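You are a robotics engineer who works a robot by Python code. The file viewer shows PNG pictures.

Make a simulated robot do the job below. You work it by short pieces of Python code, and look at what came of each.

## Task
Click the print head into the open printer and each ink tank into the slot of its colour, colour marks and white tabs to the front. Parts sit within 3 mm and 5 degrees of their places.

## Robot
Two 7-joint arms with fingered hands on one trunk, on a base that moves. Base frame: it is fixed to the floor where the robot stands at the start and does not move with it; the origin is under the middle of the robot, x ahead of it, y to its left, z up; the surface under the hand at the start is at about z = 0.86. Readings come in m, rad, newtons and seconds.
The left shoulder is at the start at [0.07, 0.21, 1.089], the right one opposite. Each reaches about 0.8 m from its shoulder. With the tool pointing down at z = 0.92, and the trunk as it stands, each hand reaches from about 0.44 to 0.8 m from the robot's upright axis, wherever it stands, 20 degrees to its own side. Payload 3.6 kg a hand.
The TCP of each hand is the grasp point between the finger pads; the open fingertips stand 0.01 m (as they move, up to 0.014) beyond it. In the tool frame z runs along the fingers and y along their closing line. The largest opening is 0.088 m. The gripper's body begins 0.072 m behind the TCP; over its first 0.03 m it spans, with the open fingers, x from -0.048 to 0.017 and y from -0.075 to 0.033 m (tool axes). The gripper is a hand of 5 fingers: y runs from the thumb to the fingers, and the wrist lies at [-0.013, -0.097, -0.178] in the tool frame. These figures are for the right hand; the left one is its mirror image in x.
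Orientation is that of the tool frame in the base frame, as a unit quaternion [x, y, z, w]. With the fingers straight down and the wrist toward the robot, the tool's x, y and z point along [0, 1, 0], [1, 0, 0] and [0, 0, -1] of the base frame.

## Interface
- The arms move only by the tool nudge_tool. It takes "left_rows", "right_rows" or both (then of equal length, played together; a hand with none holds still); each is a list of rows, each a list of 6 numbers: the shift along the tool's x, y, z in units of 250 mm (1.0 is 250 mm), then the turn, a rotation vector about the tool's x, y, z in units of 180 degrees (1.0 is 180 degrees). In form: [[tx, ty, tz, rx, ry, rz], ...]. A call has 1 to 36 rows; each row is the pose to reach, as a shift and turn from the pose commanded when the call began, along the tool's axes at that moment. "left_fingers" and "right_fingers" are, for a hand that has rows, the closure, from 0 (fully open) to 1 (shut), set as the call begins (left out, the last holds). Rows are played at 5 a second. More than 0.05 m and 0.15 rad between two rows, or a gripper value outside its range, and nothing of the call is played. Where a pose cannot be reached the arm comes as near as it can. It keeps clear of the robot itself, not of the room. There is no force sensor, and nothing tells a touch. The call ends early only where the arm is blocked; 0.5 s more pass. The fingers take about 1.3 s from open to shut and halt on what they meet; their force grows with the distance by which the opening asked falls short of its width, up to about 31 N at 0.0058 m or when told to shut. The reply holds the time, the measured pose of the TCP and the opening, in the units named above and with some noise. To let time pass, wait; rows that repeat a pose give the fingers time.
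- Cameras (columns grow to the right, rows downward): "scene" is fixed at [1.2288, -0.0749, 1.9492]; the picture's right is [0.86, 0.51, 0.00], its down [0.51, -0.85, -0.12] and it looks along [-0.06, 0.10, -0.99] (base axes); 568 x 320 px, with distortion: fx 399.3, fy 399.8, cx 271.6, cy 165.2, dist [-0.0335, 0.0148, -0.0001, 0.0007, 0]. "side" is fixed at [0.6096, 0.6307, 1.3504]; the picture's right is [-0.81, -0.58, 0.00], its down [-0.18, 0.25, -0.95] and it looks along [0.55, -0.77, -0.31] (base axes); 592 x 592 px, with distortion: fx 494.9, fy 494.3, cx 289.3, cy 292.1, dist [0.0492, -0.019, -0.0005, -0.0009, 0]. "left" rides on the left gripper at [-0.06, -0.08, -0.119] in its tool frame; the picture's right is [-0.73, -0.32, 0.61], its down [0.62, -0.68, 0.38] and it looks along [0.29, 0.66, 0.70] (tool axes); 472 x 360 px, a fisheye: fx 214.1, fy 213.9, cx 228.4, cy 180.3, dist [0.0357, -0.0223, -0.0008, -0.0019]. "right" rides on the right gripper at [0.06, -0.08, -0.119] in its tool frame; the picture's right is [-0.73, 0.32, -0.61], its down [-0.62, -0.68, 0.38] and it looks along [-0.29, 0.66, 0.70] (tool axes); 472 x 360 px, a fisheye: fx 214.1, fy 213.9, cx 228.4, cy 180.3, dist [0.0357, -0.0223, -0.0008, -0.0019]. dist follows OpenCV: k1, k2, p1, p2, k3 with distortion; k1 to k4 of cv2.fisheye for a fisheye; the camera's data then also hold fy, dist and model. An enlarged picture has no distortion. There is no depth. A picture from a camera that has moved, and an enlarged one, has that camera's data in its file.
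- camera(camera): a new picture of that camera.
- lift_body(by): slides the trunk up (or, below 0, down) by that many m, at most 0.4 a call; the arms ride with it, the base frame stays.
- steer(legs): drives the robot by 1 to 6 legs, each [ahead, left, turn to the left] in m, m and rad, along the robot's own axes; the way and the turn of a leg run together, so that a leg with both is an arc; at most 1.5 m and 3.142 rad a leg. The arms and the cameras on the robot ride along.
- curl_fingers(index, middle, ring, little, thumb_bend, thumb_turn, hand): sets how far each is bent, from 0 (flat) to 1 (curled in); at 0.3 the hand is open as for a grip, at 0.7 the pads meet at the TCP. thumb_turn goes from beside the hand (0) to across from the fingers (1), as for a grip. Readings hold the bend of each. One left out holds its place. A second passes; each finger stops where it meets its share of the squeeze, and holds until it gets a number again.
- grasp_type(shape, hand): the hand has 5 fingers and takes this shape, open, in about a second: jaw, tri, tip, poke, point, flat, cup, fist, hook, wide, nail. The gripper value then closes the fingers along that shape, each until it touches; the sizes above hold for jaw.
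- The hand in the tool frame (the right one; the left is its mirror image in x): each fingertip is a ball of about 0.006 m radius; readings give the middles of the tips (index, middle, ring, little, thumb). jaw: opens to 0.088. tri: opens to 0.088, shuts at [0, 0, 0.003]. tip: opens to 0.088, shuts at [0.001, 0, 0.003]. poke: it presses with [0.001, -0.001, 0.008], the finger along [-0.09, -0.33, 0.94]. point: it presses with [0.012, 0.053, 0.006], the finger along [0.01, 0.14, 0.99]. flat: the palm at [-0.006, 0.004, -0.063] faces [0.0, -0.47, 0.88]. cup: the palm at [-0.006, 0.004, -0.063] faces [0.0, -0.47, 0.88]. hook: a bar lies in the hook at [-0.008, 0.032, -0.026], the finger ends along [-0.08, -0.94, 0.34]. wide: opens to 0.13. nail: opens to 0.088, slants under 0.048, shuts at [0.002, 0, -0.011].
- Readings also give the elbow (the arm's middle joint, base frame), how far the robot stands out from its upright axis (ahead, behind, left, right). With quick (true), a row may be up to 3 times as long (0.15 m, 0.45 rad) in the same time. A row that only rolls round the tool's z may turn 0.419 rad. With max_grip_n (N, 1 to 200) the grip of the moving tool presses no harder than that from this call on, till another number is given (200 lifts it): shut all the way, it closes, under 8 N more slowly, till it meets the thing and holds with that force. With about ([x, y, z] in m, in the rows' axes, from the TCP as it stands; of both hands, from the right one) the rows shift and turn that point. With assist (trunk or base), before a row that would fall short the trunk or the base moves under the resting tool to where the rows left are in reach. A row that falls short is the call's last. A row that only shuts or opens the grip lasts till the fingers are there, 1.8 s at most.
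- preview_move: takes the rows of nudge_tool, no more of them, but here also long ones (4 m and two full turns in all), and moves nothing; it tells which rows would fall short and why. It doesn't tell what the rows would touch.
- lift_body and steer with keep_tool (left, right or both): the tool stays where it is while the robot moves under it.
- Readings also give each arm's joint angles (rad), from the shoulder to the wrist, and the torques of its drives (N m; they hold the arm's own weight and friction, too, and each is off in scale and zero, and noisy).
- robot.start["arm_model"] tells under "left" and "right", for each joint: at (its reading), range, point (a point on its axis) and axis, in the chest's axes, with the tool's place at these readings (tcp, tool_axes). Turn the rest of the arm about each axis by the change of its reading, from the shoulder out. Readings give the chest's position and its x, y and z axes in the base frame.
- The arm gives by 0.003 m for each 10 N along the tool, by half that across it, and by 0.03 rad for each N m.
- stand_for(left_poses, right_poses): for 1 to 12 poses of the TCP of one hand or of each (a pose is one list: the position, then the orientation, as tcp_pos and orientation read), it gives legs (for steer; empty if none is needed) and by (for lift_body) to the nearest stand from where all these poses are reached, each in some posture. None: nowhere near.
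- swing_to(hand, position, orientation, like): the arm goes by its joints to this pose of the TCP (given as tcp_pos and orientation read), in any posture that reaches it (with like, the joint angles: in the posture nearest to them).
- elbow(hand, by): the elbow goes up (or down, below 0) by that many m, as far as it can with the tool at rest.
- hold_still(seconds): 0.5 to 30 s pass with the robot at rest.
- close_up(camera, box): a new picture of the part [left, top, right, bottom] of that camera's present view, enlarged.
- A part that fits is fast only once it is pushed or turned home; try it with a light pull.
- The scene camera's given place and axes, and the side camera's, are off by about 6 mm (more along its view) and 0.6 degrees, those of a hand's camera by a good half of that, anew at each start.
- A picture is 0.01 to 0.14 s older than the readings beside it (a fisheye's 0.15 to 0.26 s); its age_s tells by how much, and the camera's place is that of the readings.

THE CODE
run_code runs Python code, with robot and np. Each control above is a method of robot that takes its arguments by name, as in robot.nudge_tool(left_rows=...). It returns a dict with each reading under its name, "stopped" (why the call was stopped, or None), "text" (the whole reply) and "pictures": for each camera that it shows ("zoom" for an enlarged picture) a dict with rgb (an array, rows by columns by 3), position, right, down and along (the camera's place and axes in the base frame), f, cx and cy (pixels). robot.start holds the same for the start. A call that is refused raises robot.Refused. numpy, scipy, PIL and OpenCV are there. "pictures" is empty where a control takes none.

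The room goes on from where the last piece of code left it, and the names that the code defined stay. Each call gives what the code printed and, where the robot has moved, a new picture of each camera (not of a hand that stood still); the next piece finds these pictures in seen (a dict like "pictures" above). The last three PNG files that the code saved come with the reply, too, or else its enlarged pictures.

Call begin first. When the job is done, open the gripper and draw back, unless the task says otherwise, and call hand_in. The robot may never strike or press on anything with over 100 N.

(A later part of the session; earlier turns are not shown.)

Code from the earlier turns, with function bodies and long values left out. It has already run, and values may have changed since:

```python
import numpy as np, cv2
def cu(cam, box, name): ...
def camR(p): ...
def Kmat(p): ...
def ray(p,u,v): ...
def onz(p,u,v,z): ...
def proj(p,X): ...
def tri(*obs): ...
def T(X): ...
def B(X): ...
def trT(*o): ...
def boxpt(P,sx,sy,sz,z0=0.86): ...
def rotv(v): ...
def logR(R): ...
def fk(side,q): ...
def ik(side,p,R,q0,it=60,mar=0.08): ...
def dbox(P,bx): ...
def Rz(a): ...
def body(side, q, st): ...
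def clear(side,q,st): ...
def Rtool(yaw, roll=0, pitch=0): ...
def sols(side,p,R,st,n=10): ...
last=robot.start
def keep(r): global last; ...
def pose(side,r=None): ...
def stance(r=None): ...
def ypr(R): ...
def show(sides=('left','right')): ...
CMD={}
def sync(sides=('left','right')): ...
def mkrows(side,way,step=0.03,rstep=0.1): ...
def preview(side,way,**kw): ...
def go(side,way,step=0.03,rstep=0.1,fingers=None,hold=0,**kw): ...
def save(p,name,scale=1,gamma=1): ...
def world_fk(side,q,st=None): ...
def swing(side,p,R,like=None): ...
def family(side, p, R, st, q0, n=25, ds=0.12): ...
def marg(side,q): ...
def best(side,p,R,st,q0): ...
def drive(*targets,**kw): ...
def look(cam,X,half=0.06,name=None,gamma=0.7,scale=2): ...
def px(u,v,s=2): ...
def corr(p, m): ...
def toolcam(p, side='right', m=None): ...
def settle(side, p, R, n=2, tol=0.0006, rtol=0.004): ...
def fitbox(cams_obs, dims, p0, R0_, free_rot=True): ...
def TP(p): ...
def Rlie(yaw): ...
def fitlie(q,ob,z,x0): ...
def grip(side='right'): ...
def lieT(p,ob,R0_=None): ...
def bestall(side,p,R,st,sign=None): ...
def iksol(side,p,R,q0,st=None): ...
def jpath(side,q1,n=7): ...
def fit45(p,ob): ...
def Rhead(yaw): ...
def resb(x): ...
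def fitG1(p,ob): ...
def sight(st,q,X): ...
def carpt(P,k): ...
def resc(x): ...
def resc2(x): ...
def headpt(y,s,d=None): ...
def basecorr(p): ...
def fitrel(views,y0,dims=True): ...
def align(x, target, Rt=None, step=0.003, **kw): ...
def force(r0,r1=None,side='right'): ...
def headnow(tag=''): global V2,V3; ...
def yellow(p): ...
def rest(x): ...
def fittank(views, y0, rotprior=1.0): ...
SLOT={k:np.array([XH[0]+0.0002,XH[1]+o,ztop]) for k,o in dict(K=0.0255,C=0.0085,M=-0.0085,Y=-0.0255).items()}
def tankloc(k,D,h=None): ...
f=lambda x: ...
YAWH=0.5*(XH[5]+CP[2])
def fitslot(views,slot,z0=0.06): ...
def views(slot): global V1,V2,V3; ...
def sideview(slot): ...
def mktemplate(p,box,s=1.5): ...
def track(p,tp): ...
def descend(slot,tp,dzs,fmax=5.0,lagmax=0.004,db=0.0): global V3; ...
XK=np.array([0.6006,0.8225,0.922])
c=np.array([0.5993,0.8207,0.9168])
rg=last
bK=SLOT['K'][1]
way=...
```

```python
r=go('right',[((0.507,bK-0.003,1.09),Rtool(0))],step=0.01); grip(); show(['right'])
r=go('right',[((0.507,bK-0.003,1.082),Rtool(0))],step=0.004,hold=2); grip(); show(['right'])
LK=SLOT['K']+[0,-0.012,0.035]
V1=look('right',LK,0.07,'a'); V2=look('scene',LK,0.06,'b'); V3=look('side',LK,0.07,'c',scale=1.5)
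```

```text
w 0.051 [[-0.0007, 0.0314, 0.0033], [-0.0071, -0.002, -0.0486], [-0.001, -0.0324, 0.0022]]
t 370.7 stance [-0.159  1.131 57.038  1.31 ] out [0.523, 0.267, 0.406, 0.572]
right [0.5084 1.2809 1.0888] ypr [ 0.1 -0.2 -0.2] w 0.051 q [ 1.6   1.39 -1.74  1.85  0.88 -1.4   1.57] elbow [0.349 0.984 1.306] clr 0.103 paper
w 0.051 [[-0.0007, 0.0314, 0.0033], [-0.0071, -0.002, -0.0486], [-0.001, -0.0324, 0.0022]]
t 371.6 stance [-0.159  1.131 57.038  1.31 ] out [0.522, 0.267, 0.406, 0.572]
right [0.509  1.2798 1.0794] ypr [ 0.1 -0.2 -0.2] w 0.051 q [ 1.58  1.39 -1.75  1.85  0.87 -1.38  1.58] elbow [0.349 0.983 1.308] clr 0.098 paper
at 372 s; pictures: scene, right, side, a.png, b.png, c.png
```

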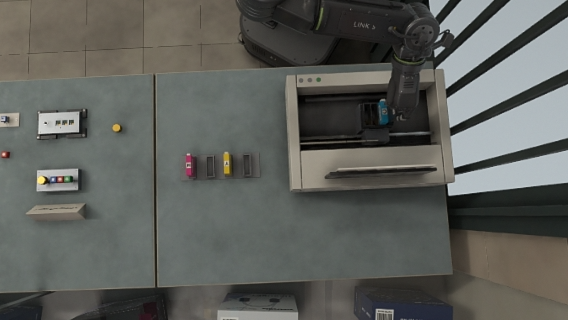

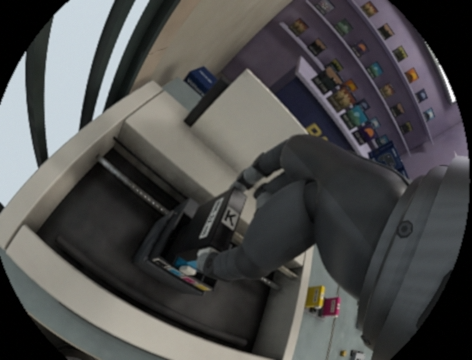

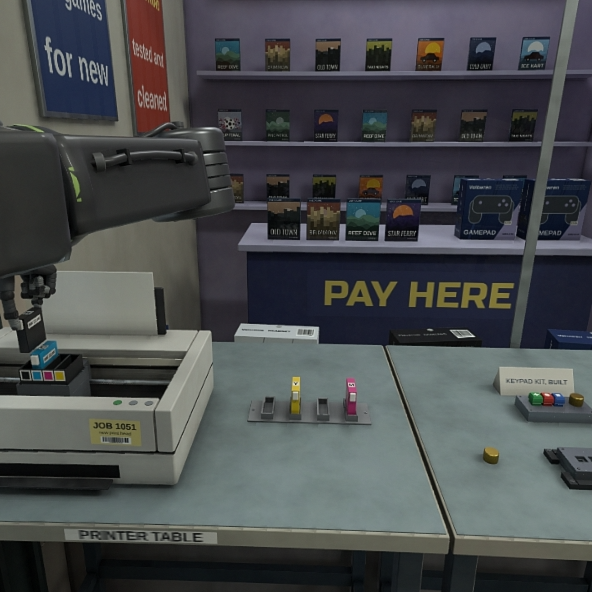

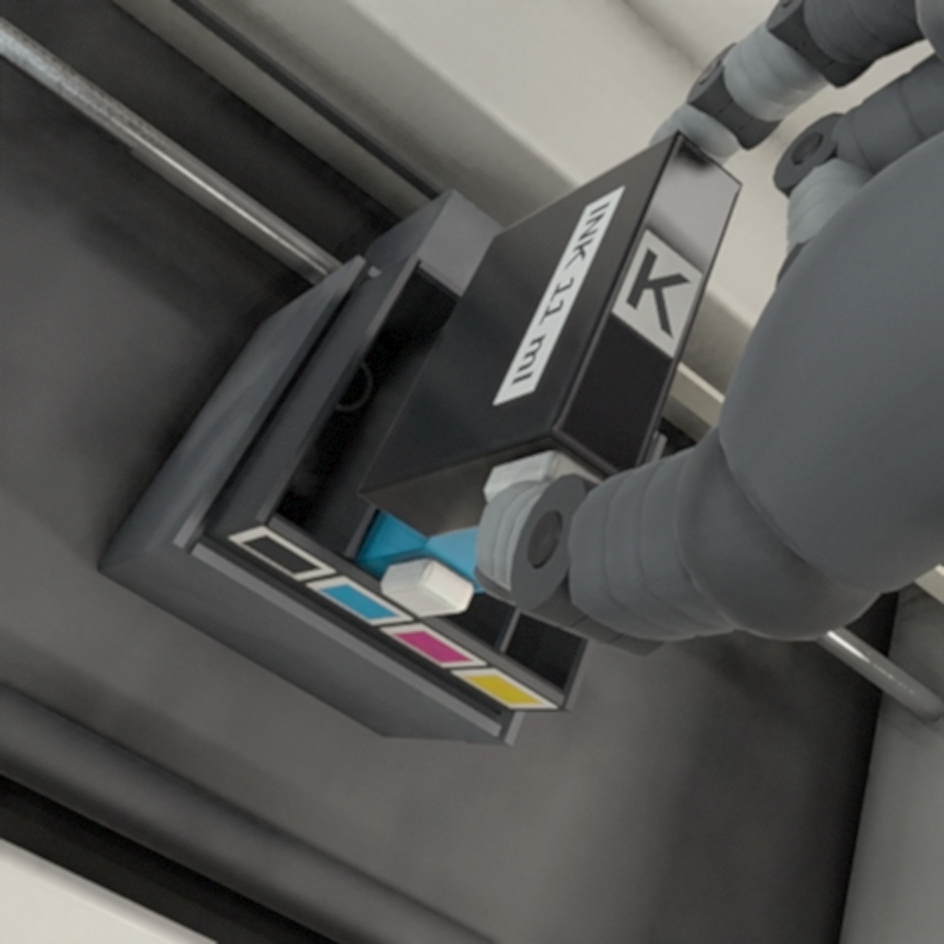

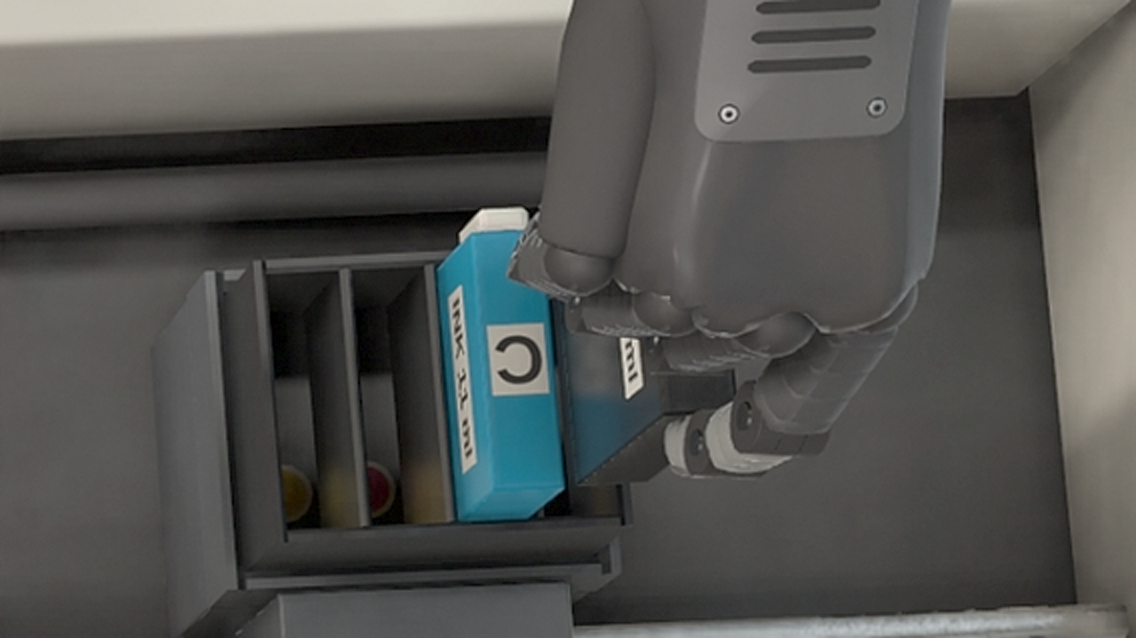

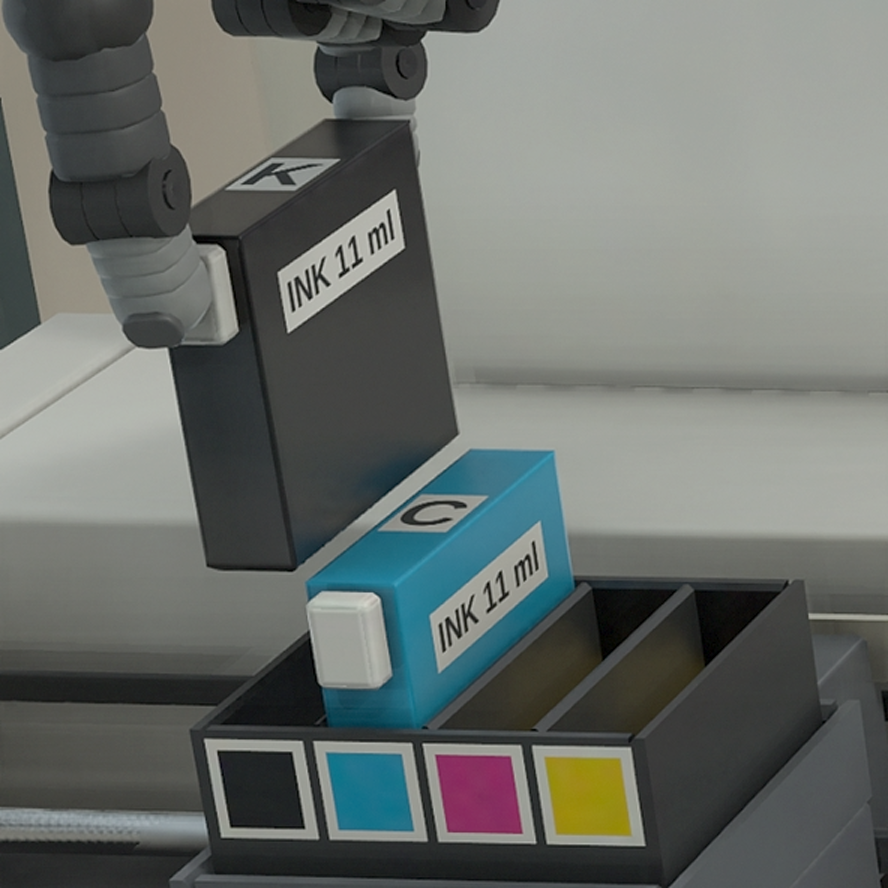

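```python
x=fitslot([(V1,2,dict(FL=(262,521),FR=(568,711),BL=(414,253)),dict(BL=(680,134),BR=(740,184),FL=(555,433),lBL=(646,229),lBR=(703,275),lFR=(672,358),lFL=(611,313),bFL=(359,492),bBL=(494,238))),
 (V2,2,dict(FR=(253,261),BR=(279,543),BL=(631,526)),dict(bBR=(578,487),bBL=(648,482))),
 (V3,1.5,dict(FL=(191,732),FR=(645,739),BR=(803,580)),dict(BL=(326,119),BR=(410,120),FR=(241,238),bFL=(208,567),bFR=(297,570),bBR=(458,433)))],'K',0.08)
```

```text
K bottom offset (mm) [ 0.3  -1.79 26.06] turn deg [ 0.24 -0.46  0.55] max res 2.2 at 47
at 372 s; pictures: none, as the robot has not moved
```

```python
r=align(x,SLOT['K']+[0,0,0.026],Rz(YAWH)); show(['right'])
c,Rc=CMD['right']; r=go('right',[(c+[0,0,-0.023],Rc)],step=0.004,hold=2); show(['right']); grip()
views('K')
```

```text
t 372.3 stance [-0.159  1.131 57.038  1.31 ] out [0.524, 0.267, 0.406, 0.57]
right [0.5092 1.2804 1.0783] ypr [-0.5 -0.6  0.4] w 0.051 q [ 1.58  1.38 -1.74  1.83  0.88 -1.39  1.57] elbow [0.351 0.989 1.306] clr 0.096 paper
t 374.0 stance [-0.159  1.131 57.038  1.31 ] out [0.524, 0.267, 0.406, 0.569]
right [0.5096 1.2812 1.0557] ypr [-0.5 -0.6  0.4] w 0.0512 q [ 1.53  1.36 -1.76  1.82  0.85 -1.34  1.61] elbow [0.346 0.992 1.305] clr 0.09 paper
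w 0.0512 [[-0.0007, 0.0314, 0.0033], [-0.0071, -0.002, -0.0486], [0.0003, -0.0322, 0.0014]]
at 374 s; pictures: scene, right, side, a.png, b.png, c.png
```

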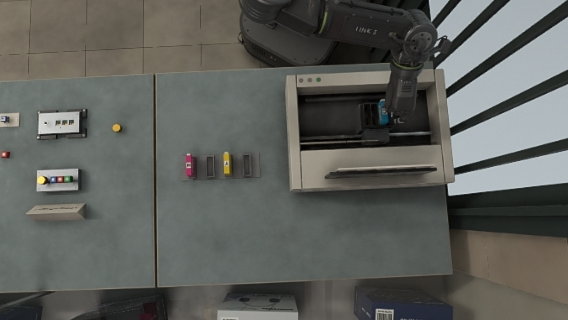

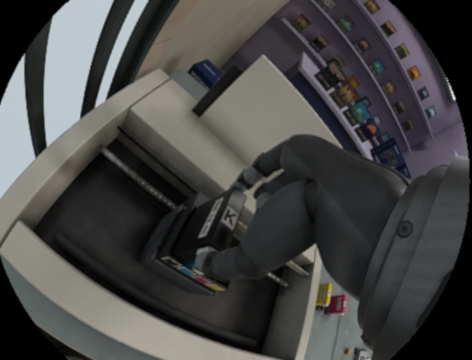

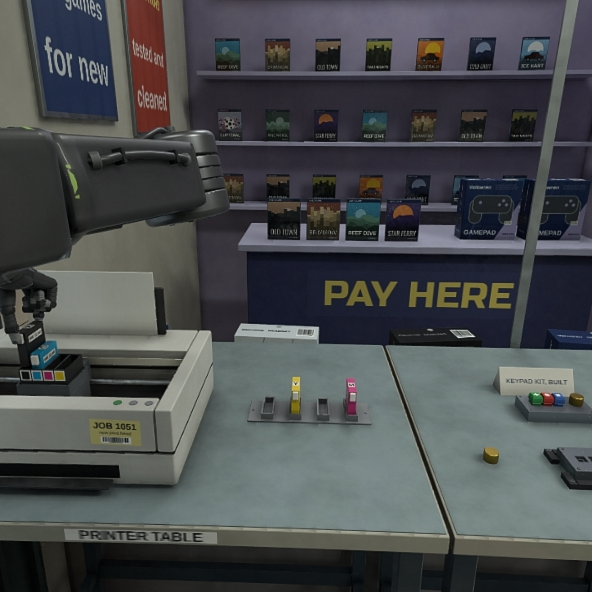

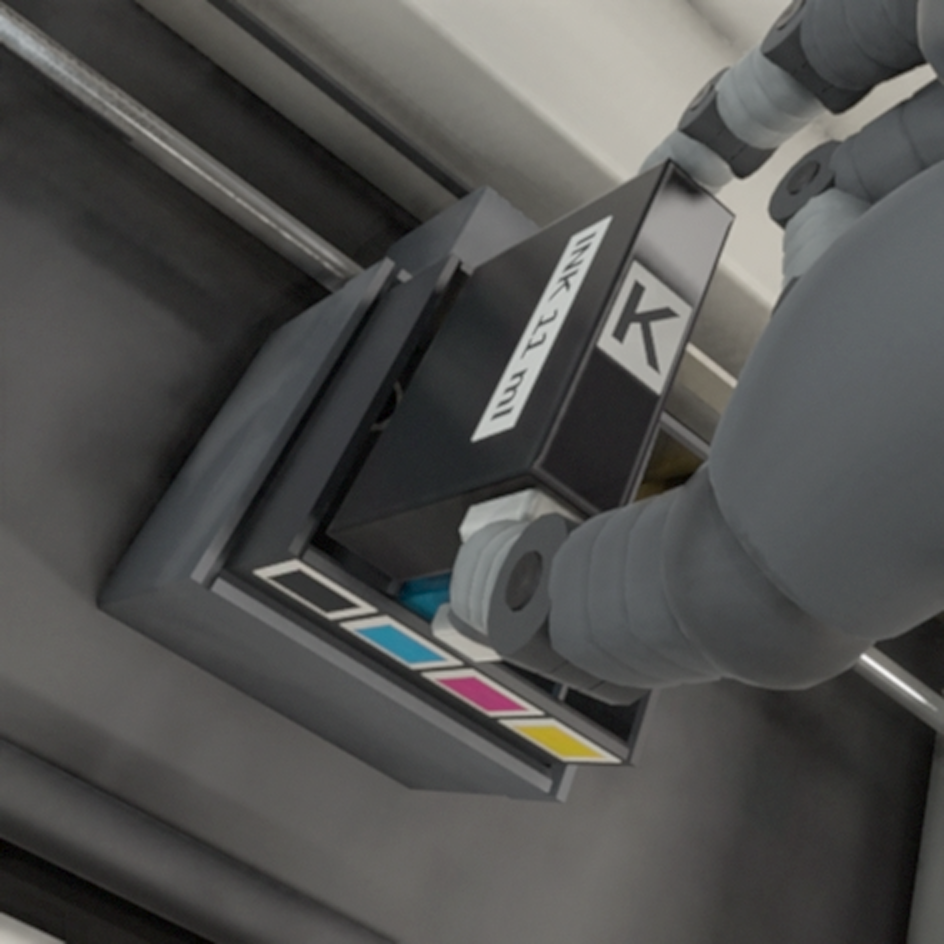

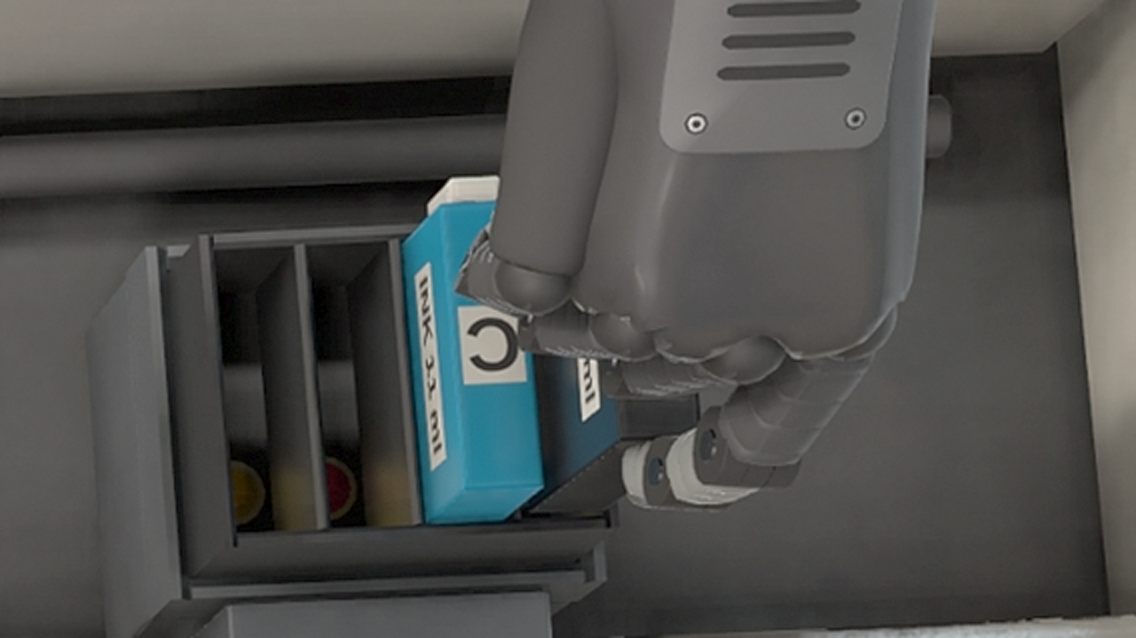

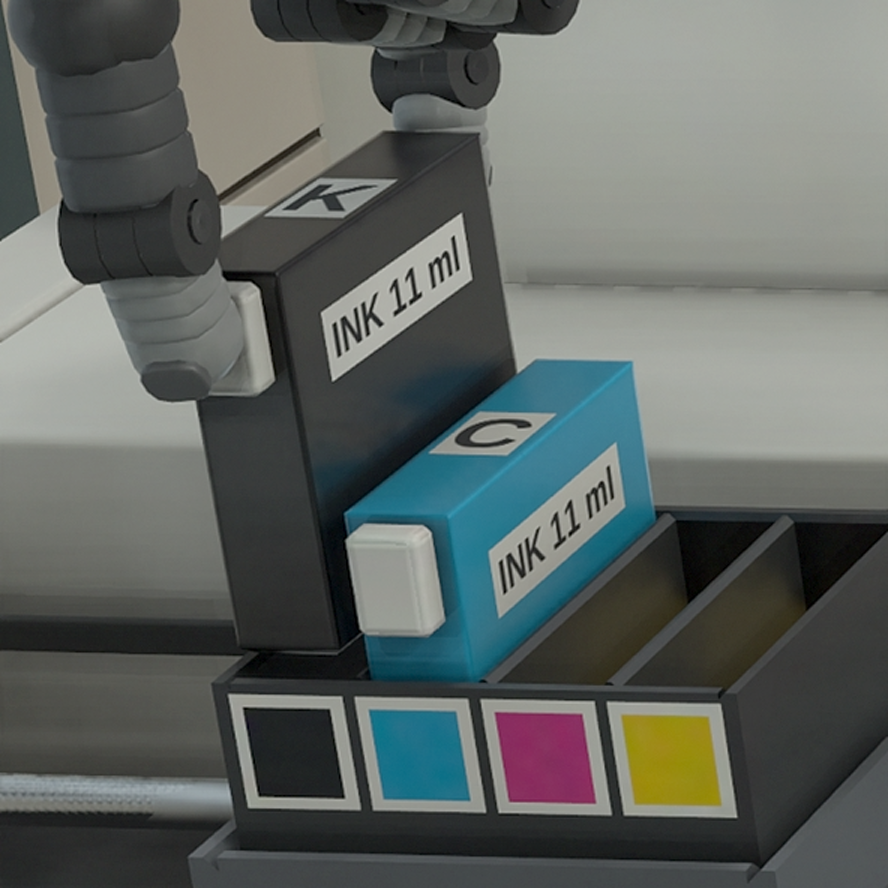

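```python
hSK=dict(FR=(199,236),BR=(224,547),BL=(617,527)); hDK=dict(FL=(211,684),FR=(735,693))
x=fitslot([(V1,2,dict(FL=(293,553),FR=(630,765),BL=(450,252)),dict(BL=(668,161),BR=(733,215),FL=(535,468),lBL=(634,260),lBR=(693,308),lFR=(659,396),lFL=(596,346),bFL=(325,532))),
 (V2,2,hSK,dict(bBL=(603,511))),
 (V3,1.5,hDK,dict(BL=(386,131),BR=(479,133),FR=(278,273),bFL=(240,648),bFR=(338,651)))],'K',0.058)
```

```text
K bottom offset (mm) [0.27 0.05 3.23] turn deg [ 0.09  0.37 -0.95] max res 2.1 at 2
at 374 s; pictures: none, as the robot has not moved
```

```python
xh=x.copy(); xh[3:6]=np.array([0,0,YAWH])+0.55*(x[3:6]-[0,0,YAWH])
r=align(xh,SLOT['K']+[0,0,0.0015],Rz(YAWH)); show(['right'])
V3=sideview('K'); c0,Rc0=CMD['right']; rref=last
tp=mktemplate(V3,(255,175,405,235))
save(V3,'b',1.5,0.7)
descend('K',tp,[0.003,0.006,0.009,0.013,0.017,0.022],fmax=8.0)
```

```text
t 374.7 stance [-0.159  1.131 57.038  1.31 ] out [0.524, 0.267, 0.406, 0.57]
right [0.5073 1.2815 1.0557] ypr [ 0.1 -0.7 -0. ] w 0.0512 q [ 1.53  1.36 -1.76  1.82  0.84 -1.34  1.62] elbow [0.35  0.991 1.301] clr 0.091 paper
cmd 3.0  tank down 3.1  side 0.8 mm  match 0.98 F [ 1.8  2.4 -2. ] w 0.0512
cmd 6.0  tank down 6.7  side 0.8 mm  match 0.95 F [ 1.3  1.9 -1.2] w 0.0512
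cmd 9.0  tank down 10.1  side 1.4 mm  match 0.93 F [ 0.2 -0.  -0.3] w 0.0509
cmd 13.0  tank down 13.1  side 0.7 mm  match 0.93 F [ 2.5  2.4 -3.6] w 0.0509
cmd 17.0  tank down 15.1  side 1.1 mm  match 0.92 F [ 1.7  1.6 -5.4] w 0.051
cmd 22.0  tank down 20.2  side 1.6 mm  match 0.91 F [ 1.6  1.3 -4.7] w 0.051
at 380 s; pictures: scene, right, side, b.png, c.png
```

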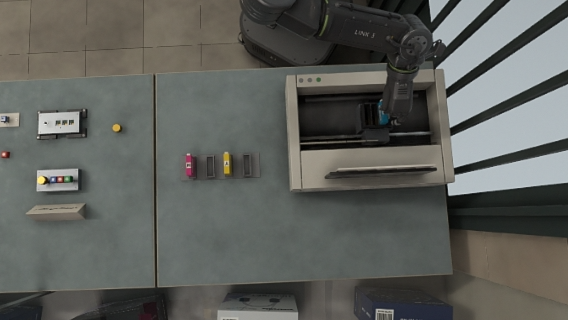

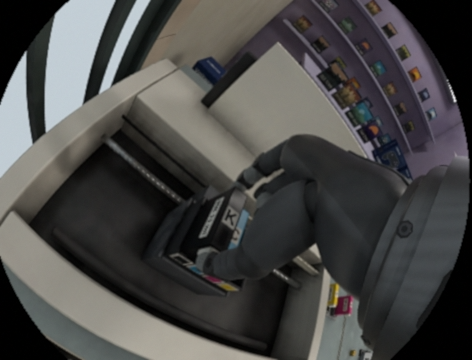

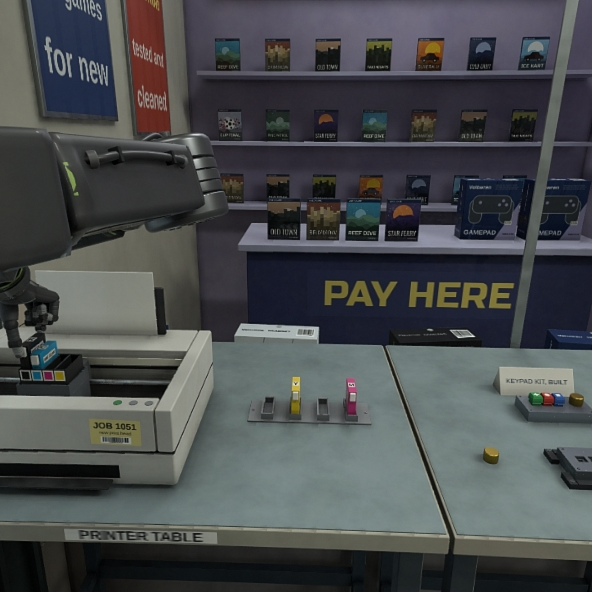

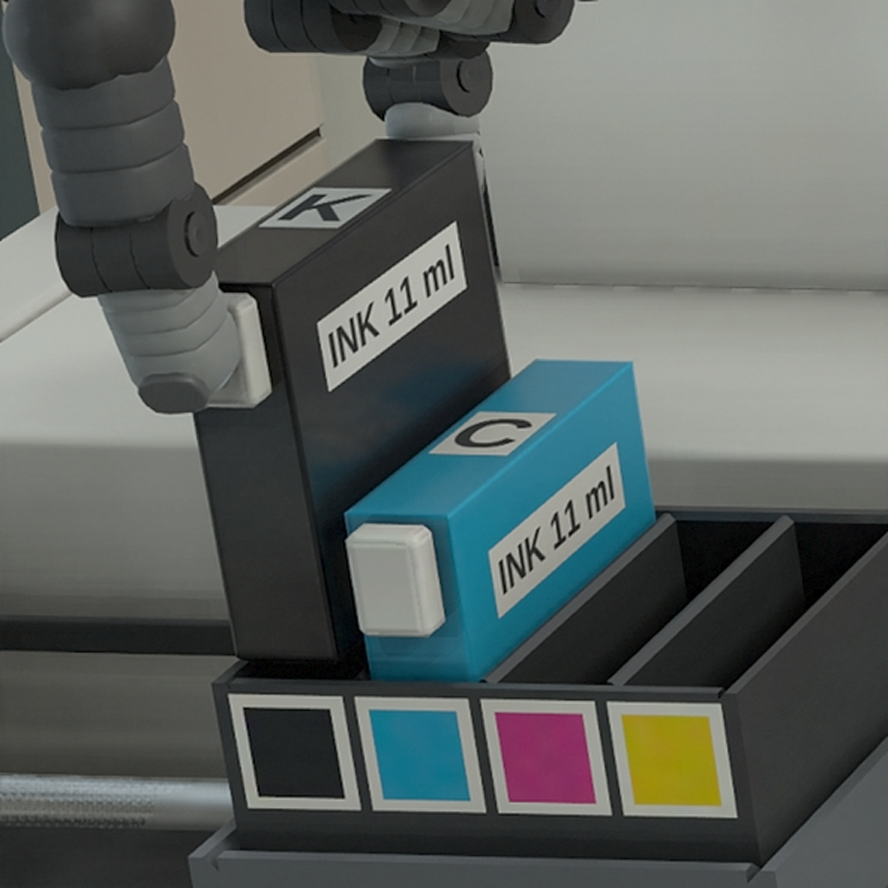

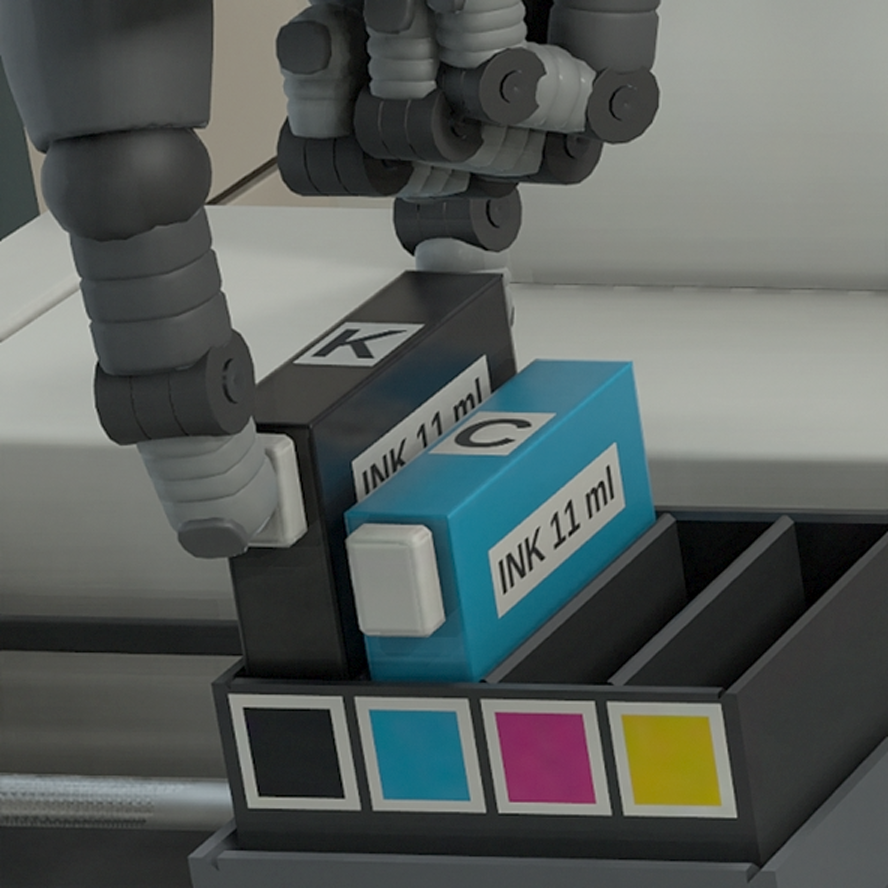

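```python
r=go('right',[(c0+[0,0,-0.022],Rc0)],fingers=1.0,hold=2,max_grip_n=18); grip()
descend('K',tp,[0.026,0.030,0.033,0.036,0.039,0.042],fmax=20.0,lagmax=0.012)
```

```text
w 0.0482 [[-0.0007, 0.0314, 0.0033], [-0.0071, -0.002, -0.0486], [0.0005, -0.031, 0.0014]]
cmd 26.0  tank down 22.1  side 1.3 mm  match 0.89 F [ 1.2  1.1 -9.1] w 0.0471
cmd 30.0  tank down 26.3  side 0.9 mm  match 0.88 F [ 0.9  1.  -8.3] w 0.047
cmd 33.0  tank down 29.3  side 0.2 mm  match 0.87 F [ 0.8  1.9 -9. ] w 0.047
cmd 36.0  tank down 31.5  side 0.3 mm  match 0.86 F [ 0.6  1.1 -8.4] w 0.047
cmd 39.0  tank down 33.1  side 0.5 mm  match 0.84 F [ -0.2   1.4 -10.9] w 0.0469
cmd 42.0  tank down 33.4  side 0.2 mm  match 0.84 F [  0.1   2.  -16.6] w 0.0468
at 385 s; pictures: scene, right, side, c.png
```

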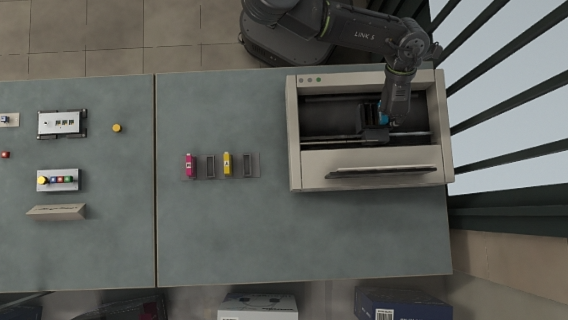

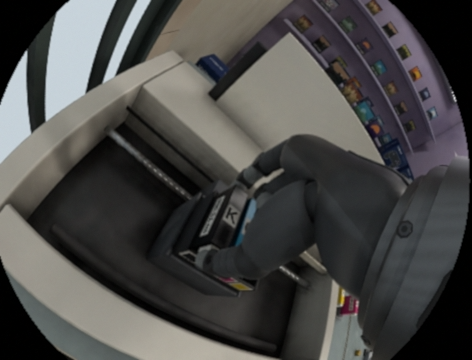

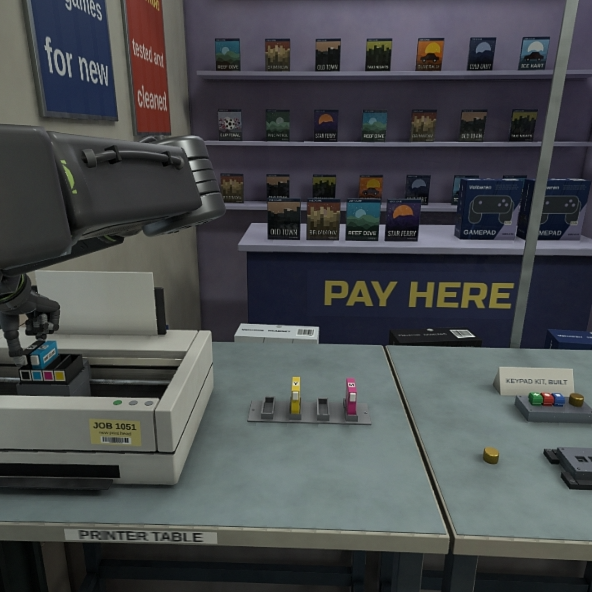

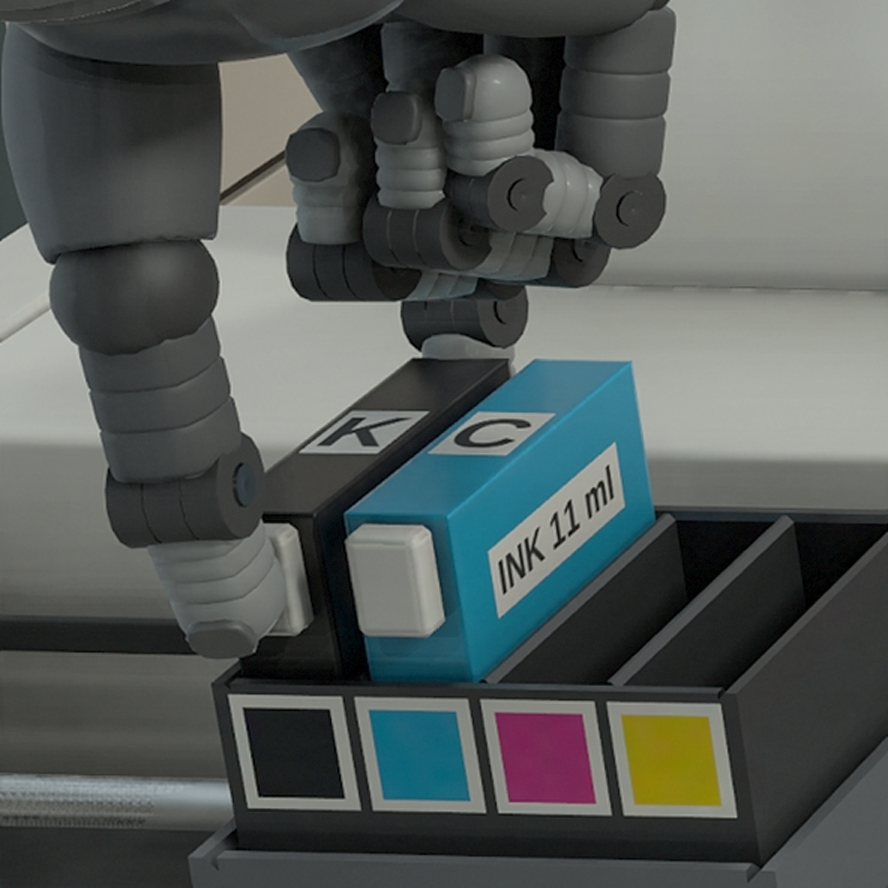

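```python
r=go('right',[(c0+[0,0,-0.042],Rc0)],fingers=1.0,hold=1,max_grip_n=22); grip()
tpK=tp
descend('K',tp,[0.045,0.035,0.032,0.030],fmax=28.0,lagmax=0.016)
save(V3,'b',1.5,0.7)
descend('K',tp,[0.038,0.044,0.036],fmax=28.0,lagmax=0.016)
```

```text
w 0.0463 [[-0.0005, 0.0316, 0.0029], [-0.0071, -0.002, -0.0486], [-0.0006, -0.0309, 0.002]]
cmd 45.0  tank down 33.4  side 0.6 mm  match 0.84 F [  0.    0.9 -19.7] w 0.0464
cmd 35.0  tank down 33.3  side 0.7 mm  match 0.84 F [ 0.8 -1.7 -1.4] w 0.0456
cmd 32.0  tank down 33.2  side 1.2 mm  match 0.84 F [-0.9 -2.8  5.8] w 0.0451
cmd 30.0  tank down 33.0  side 1.5 mm  match 0.84 F [-0.  -3.4  9.8] w 0.0446
cmd 38.0  tank down 33.1  side 1.2 mm  match 0.84 F [ 0.5 -0.5 -7. ] w 0.0446
cmd 44.0  tank down 33.3  side 0.9 mm  match 0.83 F [  0.3   0.2 -16.4] w 0.045
cmd 36.0  tank down 33.3  side 0.9 mm  match 0.84 F [ 0.7 -2.  -2.8] w 0.045
at 392 s; pictures: scene, side, b.png, c.png
```

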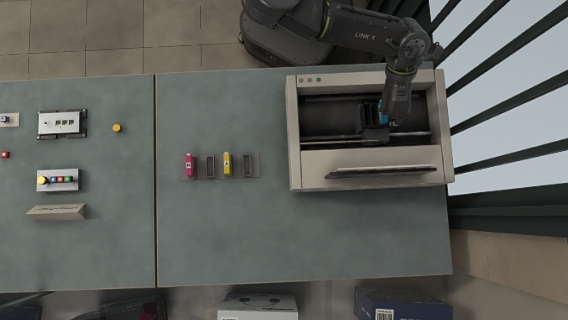

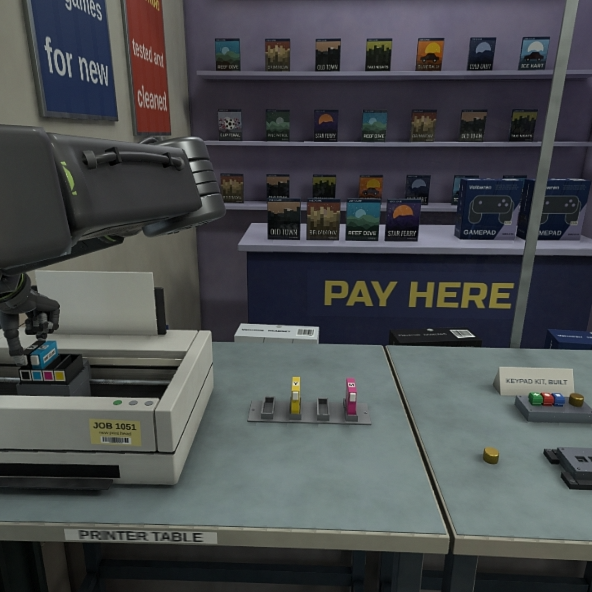

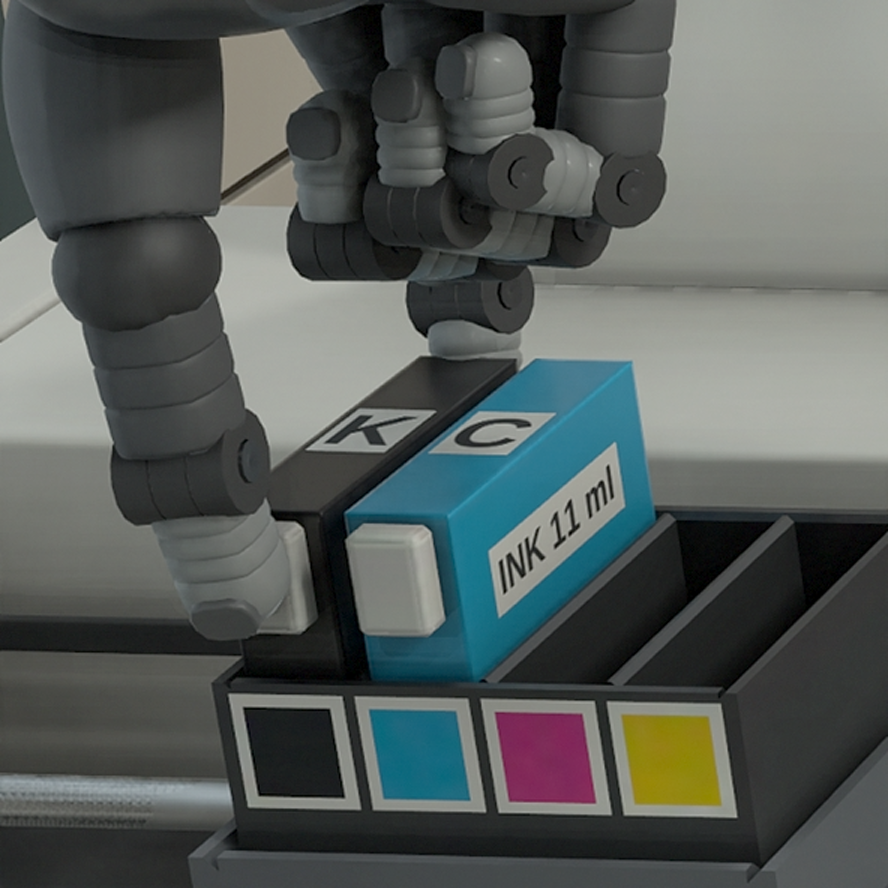

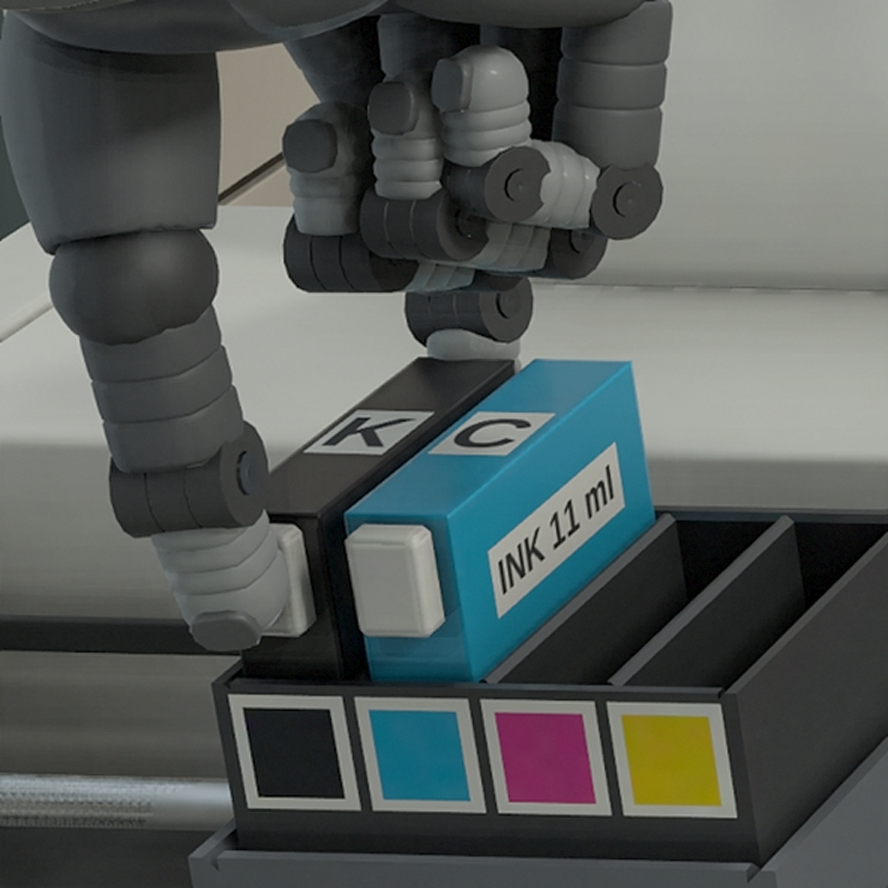

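```python
cc=c0+[0,0,-0.0352]
r=go('right',[(cc,Rc0)],fingers=0.3,hold=4); grip()
r=go('right',[(cc,Rc0)],fingers=0.2,hold=2); grip()
r=go('right',[((cc[0],cc[1],1.066),Rtool(0))],step=0.008,hold=1); show(['right'])
V3=look('side',SLOT['C']+[0,-0.004,0.022],0.06,'c',scale=1.5)
way=[((0.508,1.14,1.066),Rtool(0)),((0.52,1.04,1.064),Rtool(0)),((0.58,0.88,1.02),Rtool(0)),((0.599,0.771,0.96),Rtool(0))]
r=preview('right',way+[((0.599,0.771,0.915),Rtool(0))],step=0.03)
```

```text
w 0.0632 [[-0.0008, 0.0364, 0.0033], [-0.0069, -0.0026, -0.0397], [-0.0002, -0.0383, 0.0016]]
w 0.0702 [[-0.0005, 0.0411, 0.0025], [-0.0069, -0.0026, -0.0397], [-0.0004, -0.0423, 0.0023]]
t 396.4 stance [-0.159  1.132 57.038  1.31 ] out [0.523, 0.267, 0.406, 0.57]
right [0.5077 1.2802 1.0639] ypr [ 0.1 -0.2  0.1] w 0.0702 q [ 1.49  1.38 -1.7   1.83  0.84 -1.35  1.6 ] elbow [0.348 0.987 1.298] clr 0.093 paper
every row is in reach
right fingertips at the last pose, as now bent (base frame): [[0.996, -0.113, 0.912], [0.966, -0.08, 0.955], [0.952, -0.085, 0.962], [0.944, -0.089, 0.967], [0.95, -0.043, 0.913]]
at 396 s; pictures: scene, right, side, c.png
```

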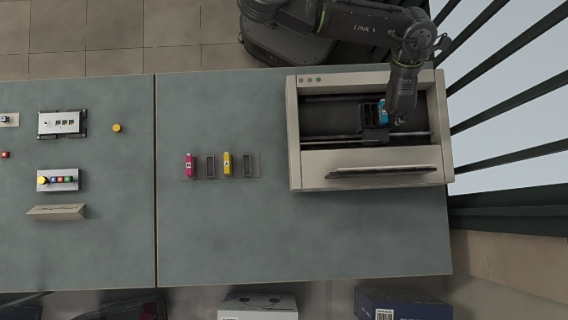

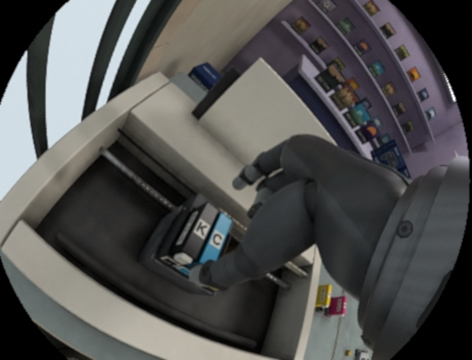

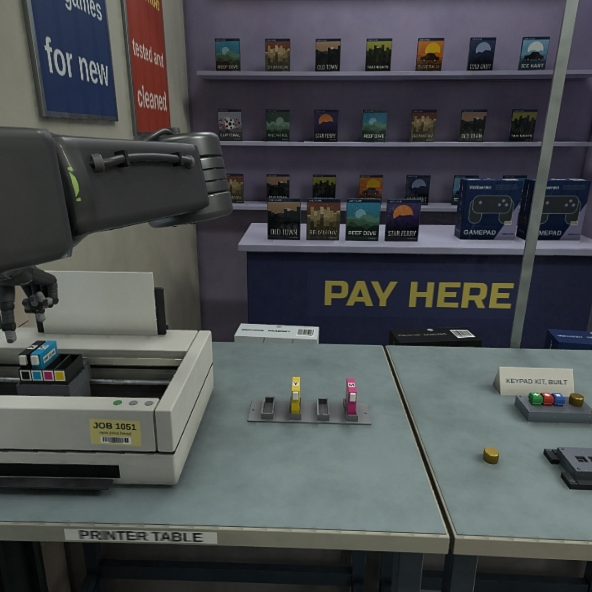

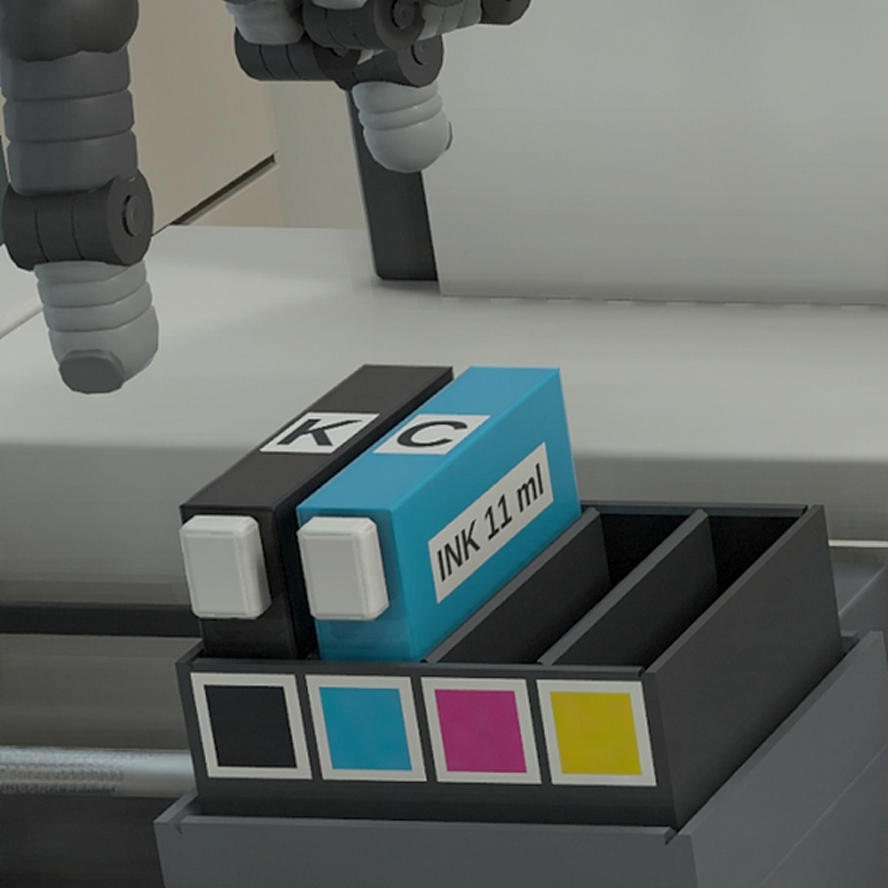

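```python
r=go('right',way,step=0.025,fingers=0.15,hold=1); show(['right'])
XM=np.array([0.6006,0.7725,0.922])
t1=look('right',XM,0.06,'a'); t2=look('scene',XM,0.09,'b'); t3=look('side',XM+[0,0,0.01],0.08,'c',scale=1.5)
```

```text
t 402.7 stance [-0.159  1.13  57.038  1.31 ] out [0.267, 0.267, 0.406, 0.88]
right [0.5983 0.7705 0.9589] ypr [ 0.1 -0.1  0. ] w 0.0737 q [ 2.03  2.03 -2.31  0.78  1.87 -0.58 -0.34] elbow [0.238 0.841 1.24 ] clr 0.082 tanks
at 403 s; pictures: scene, right, side, a.png, b.png, c.png
```

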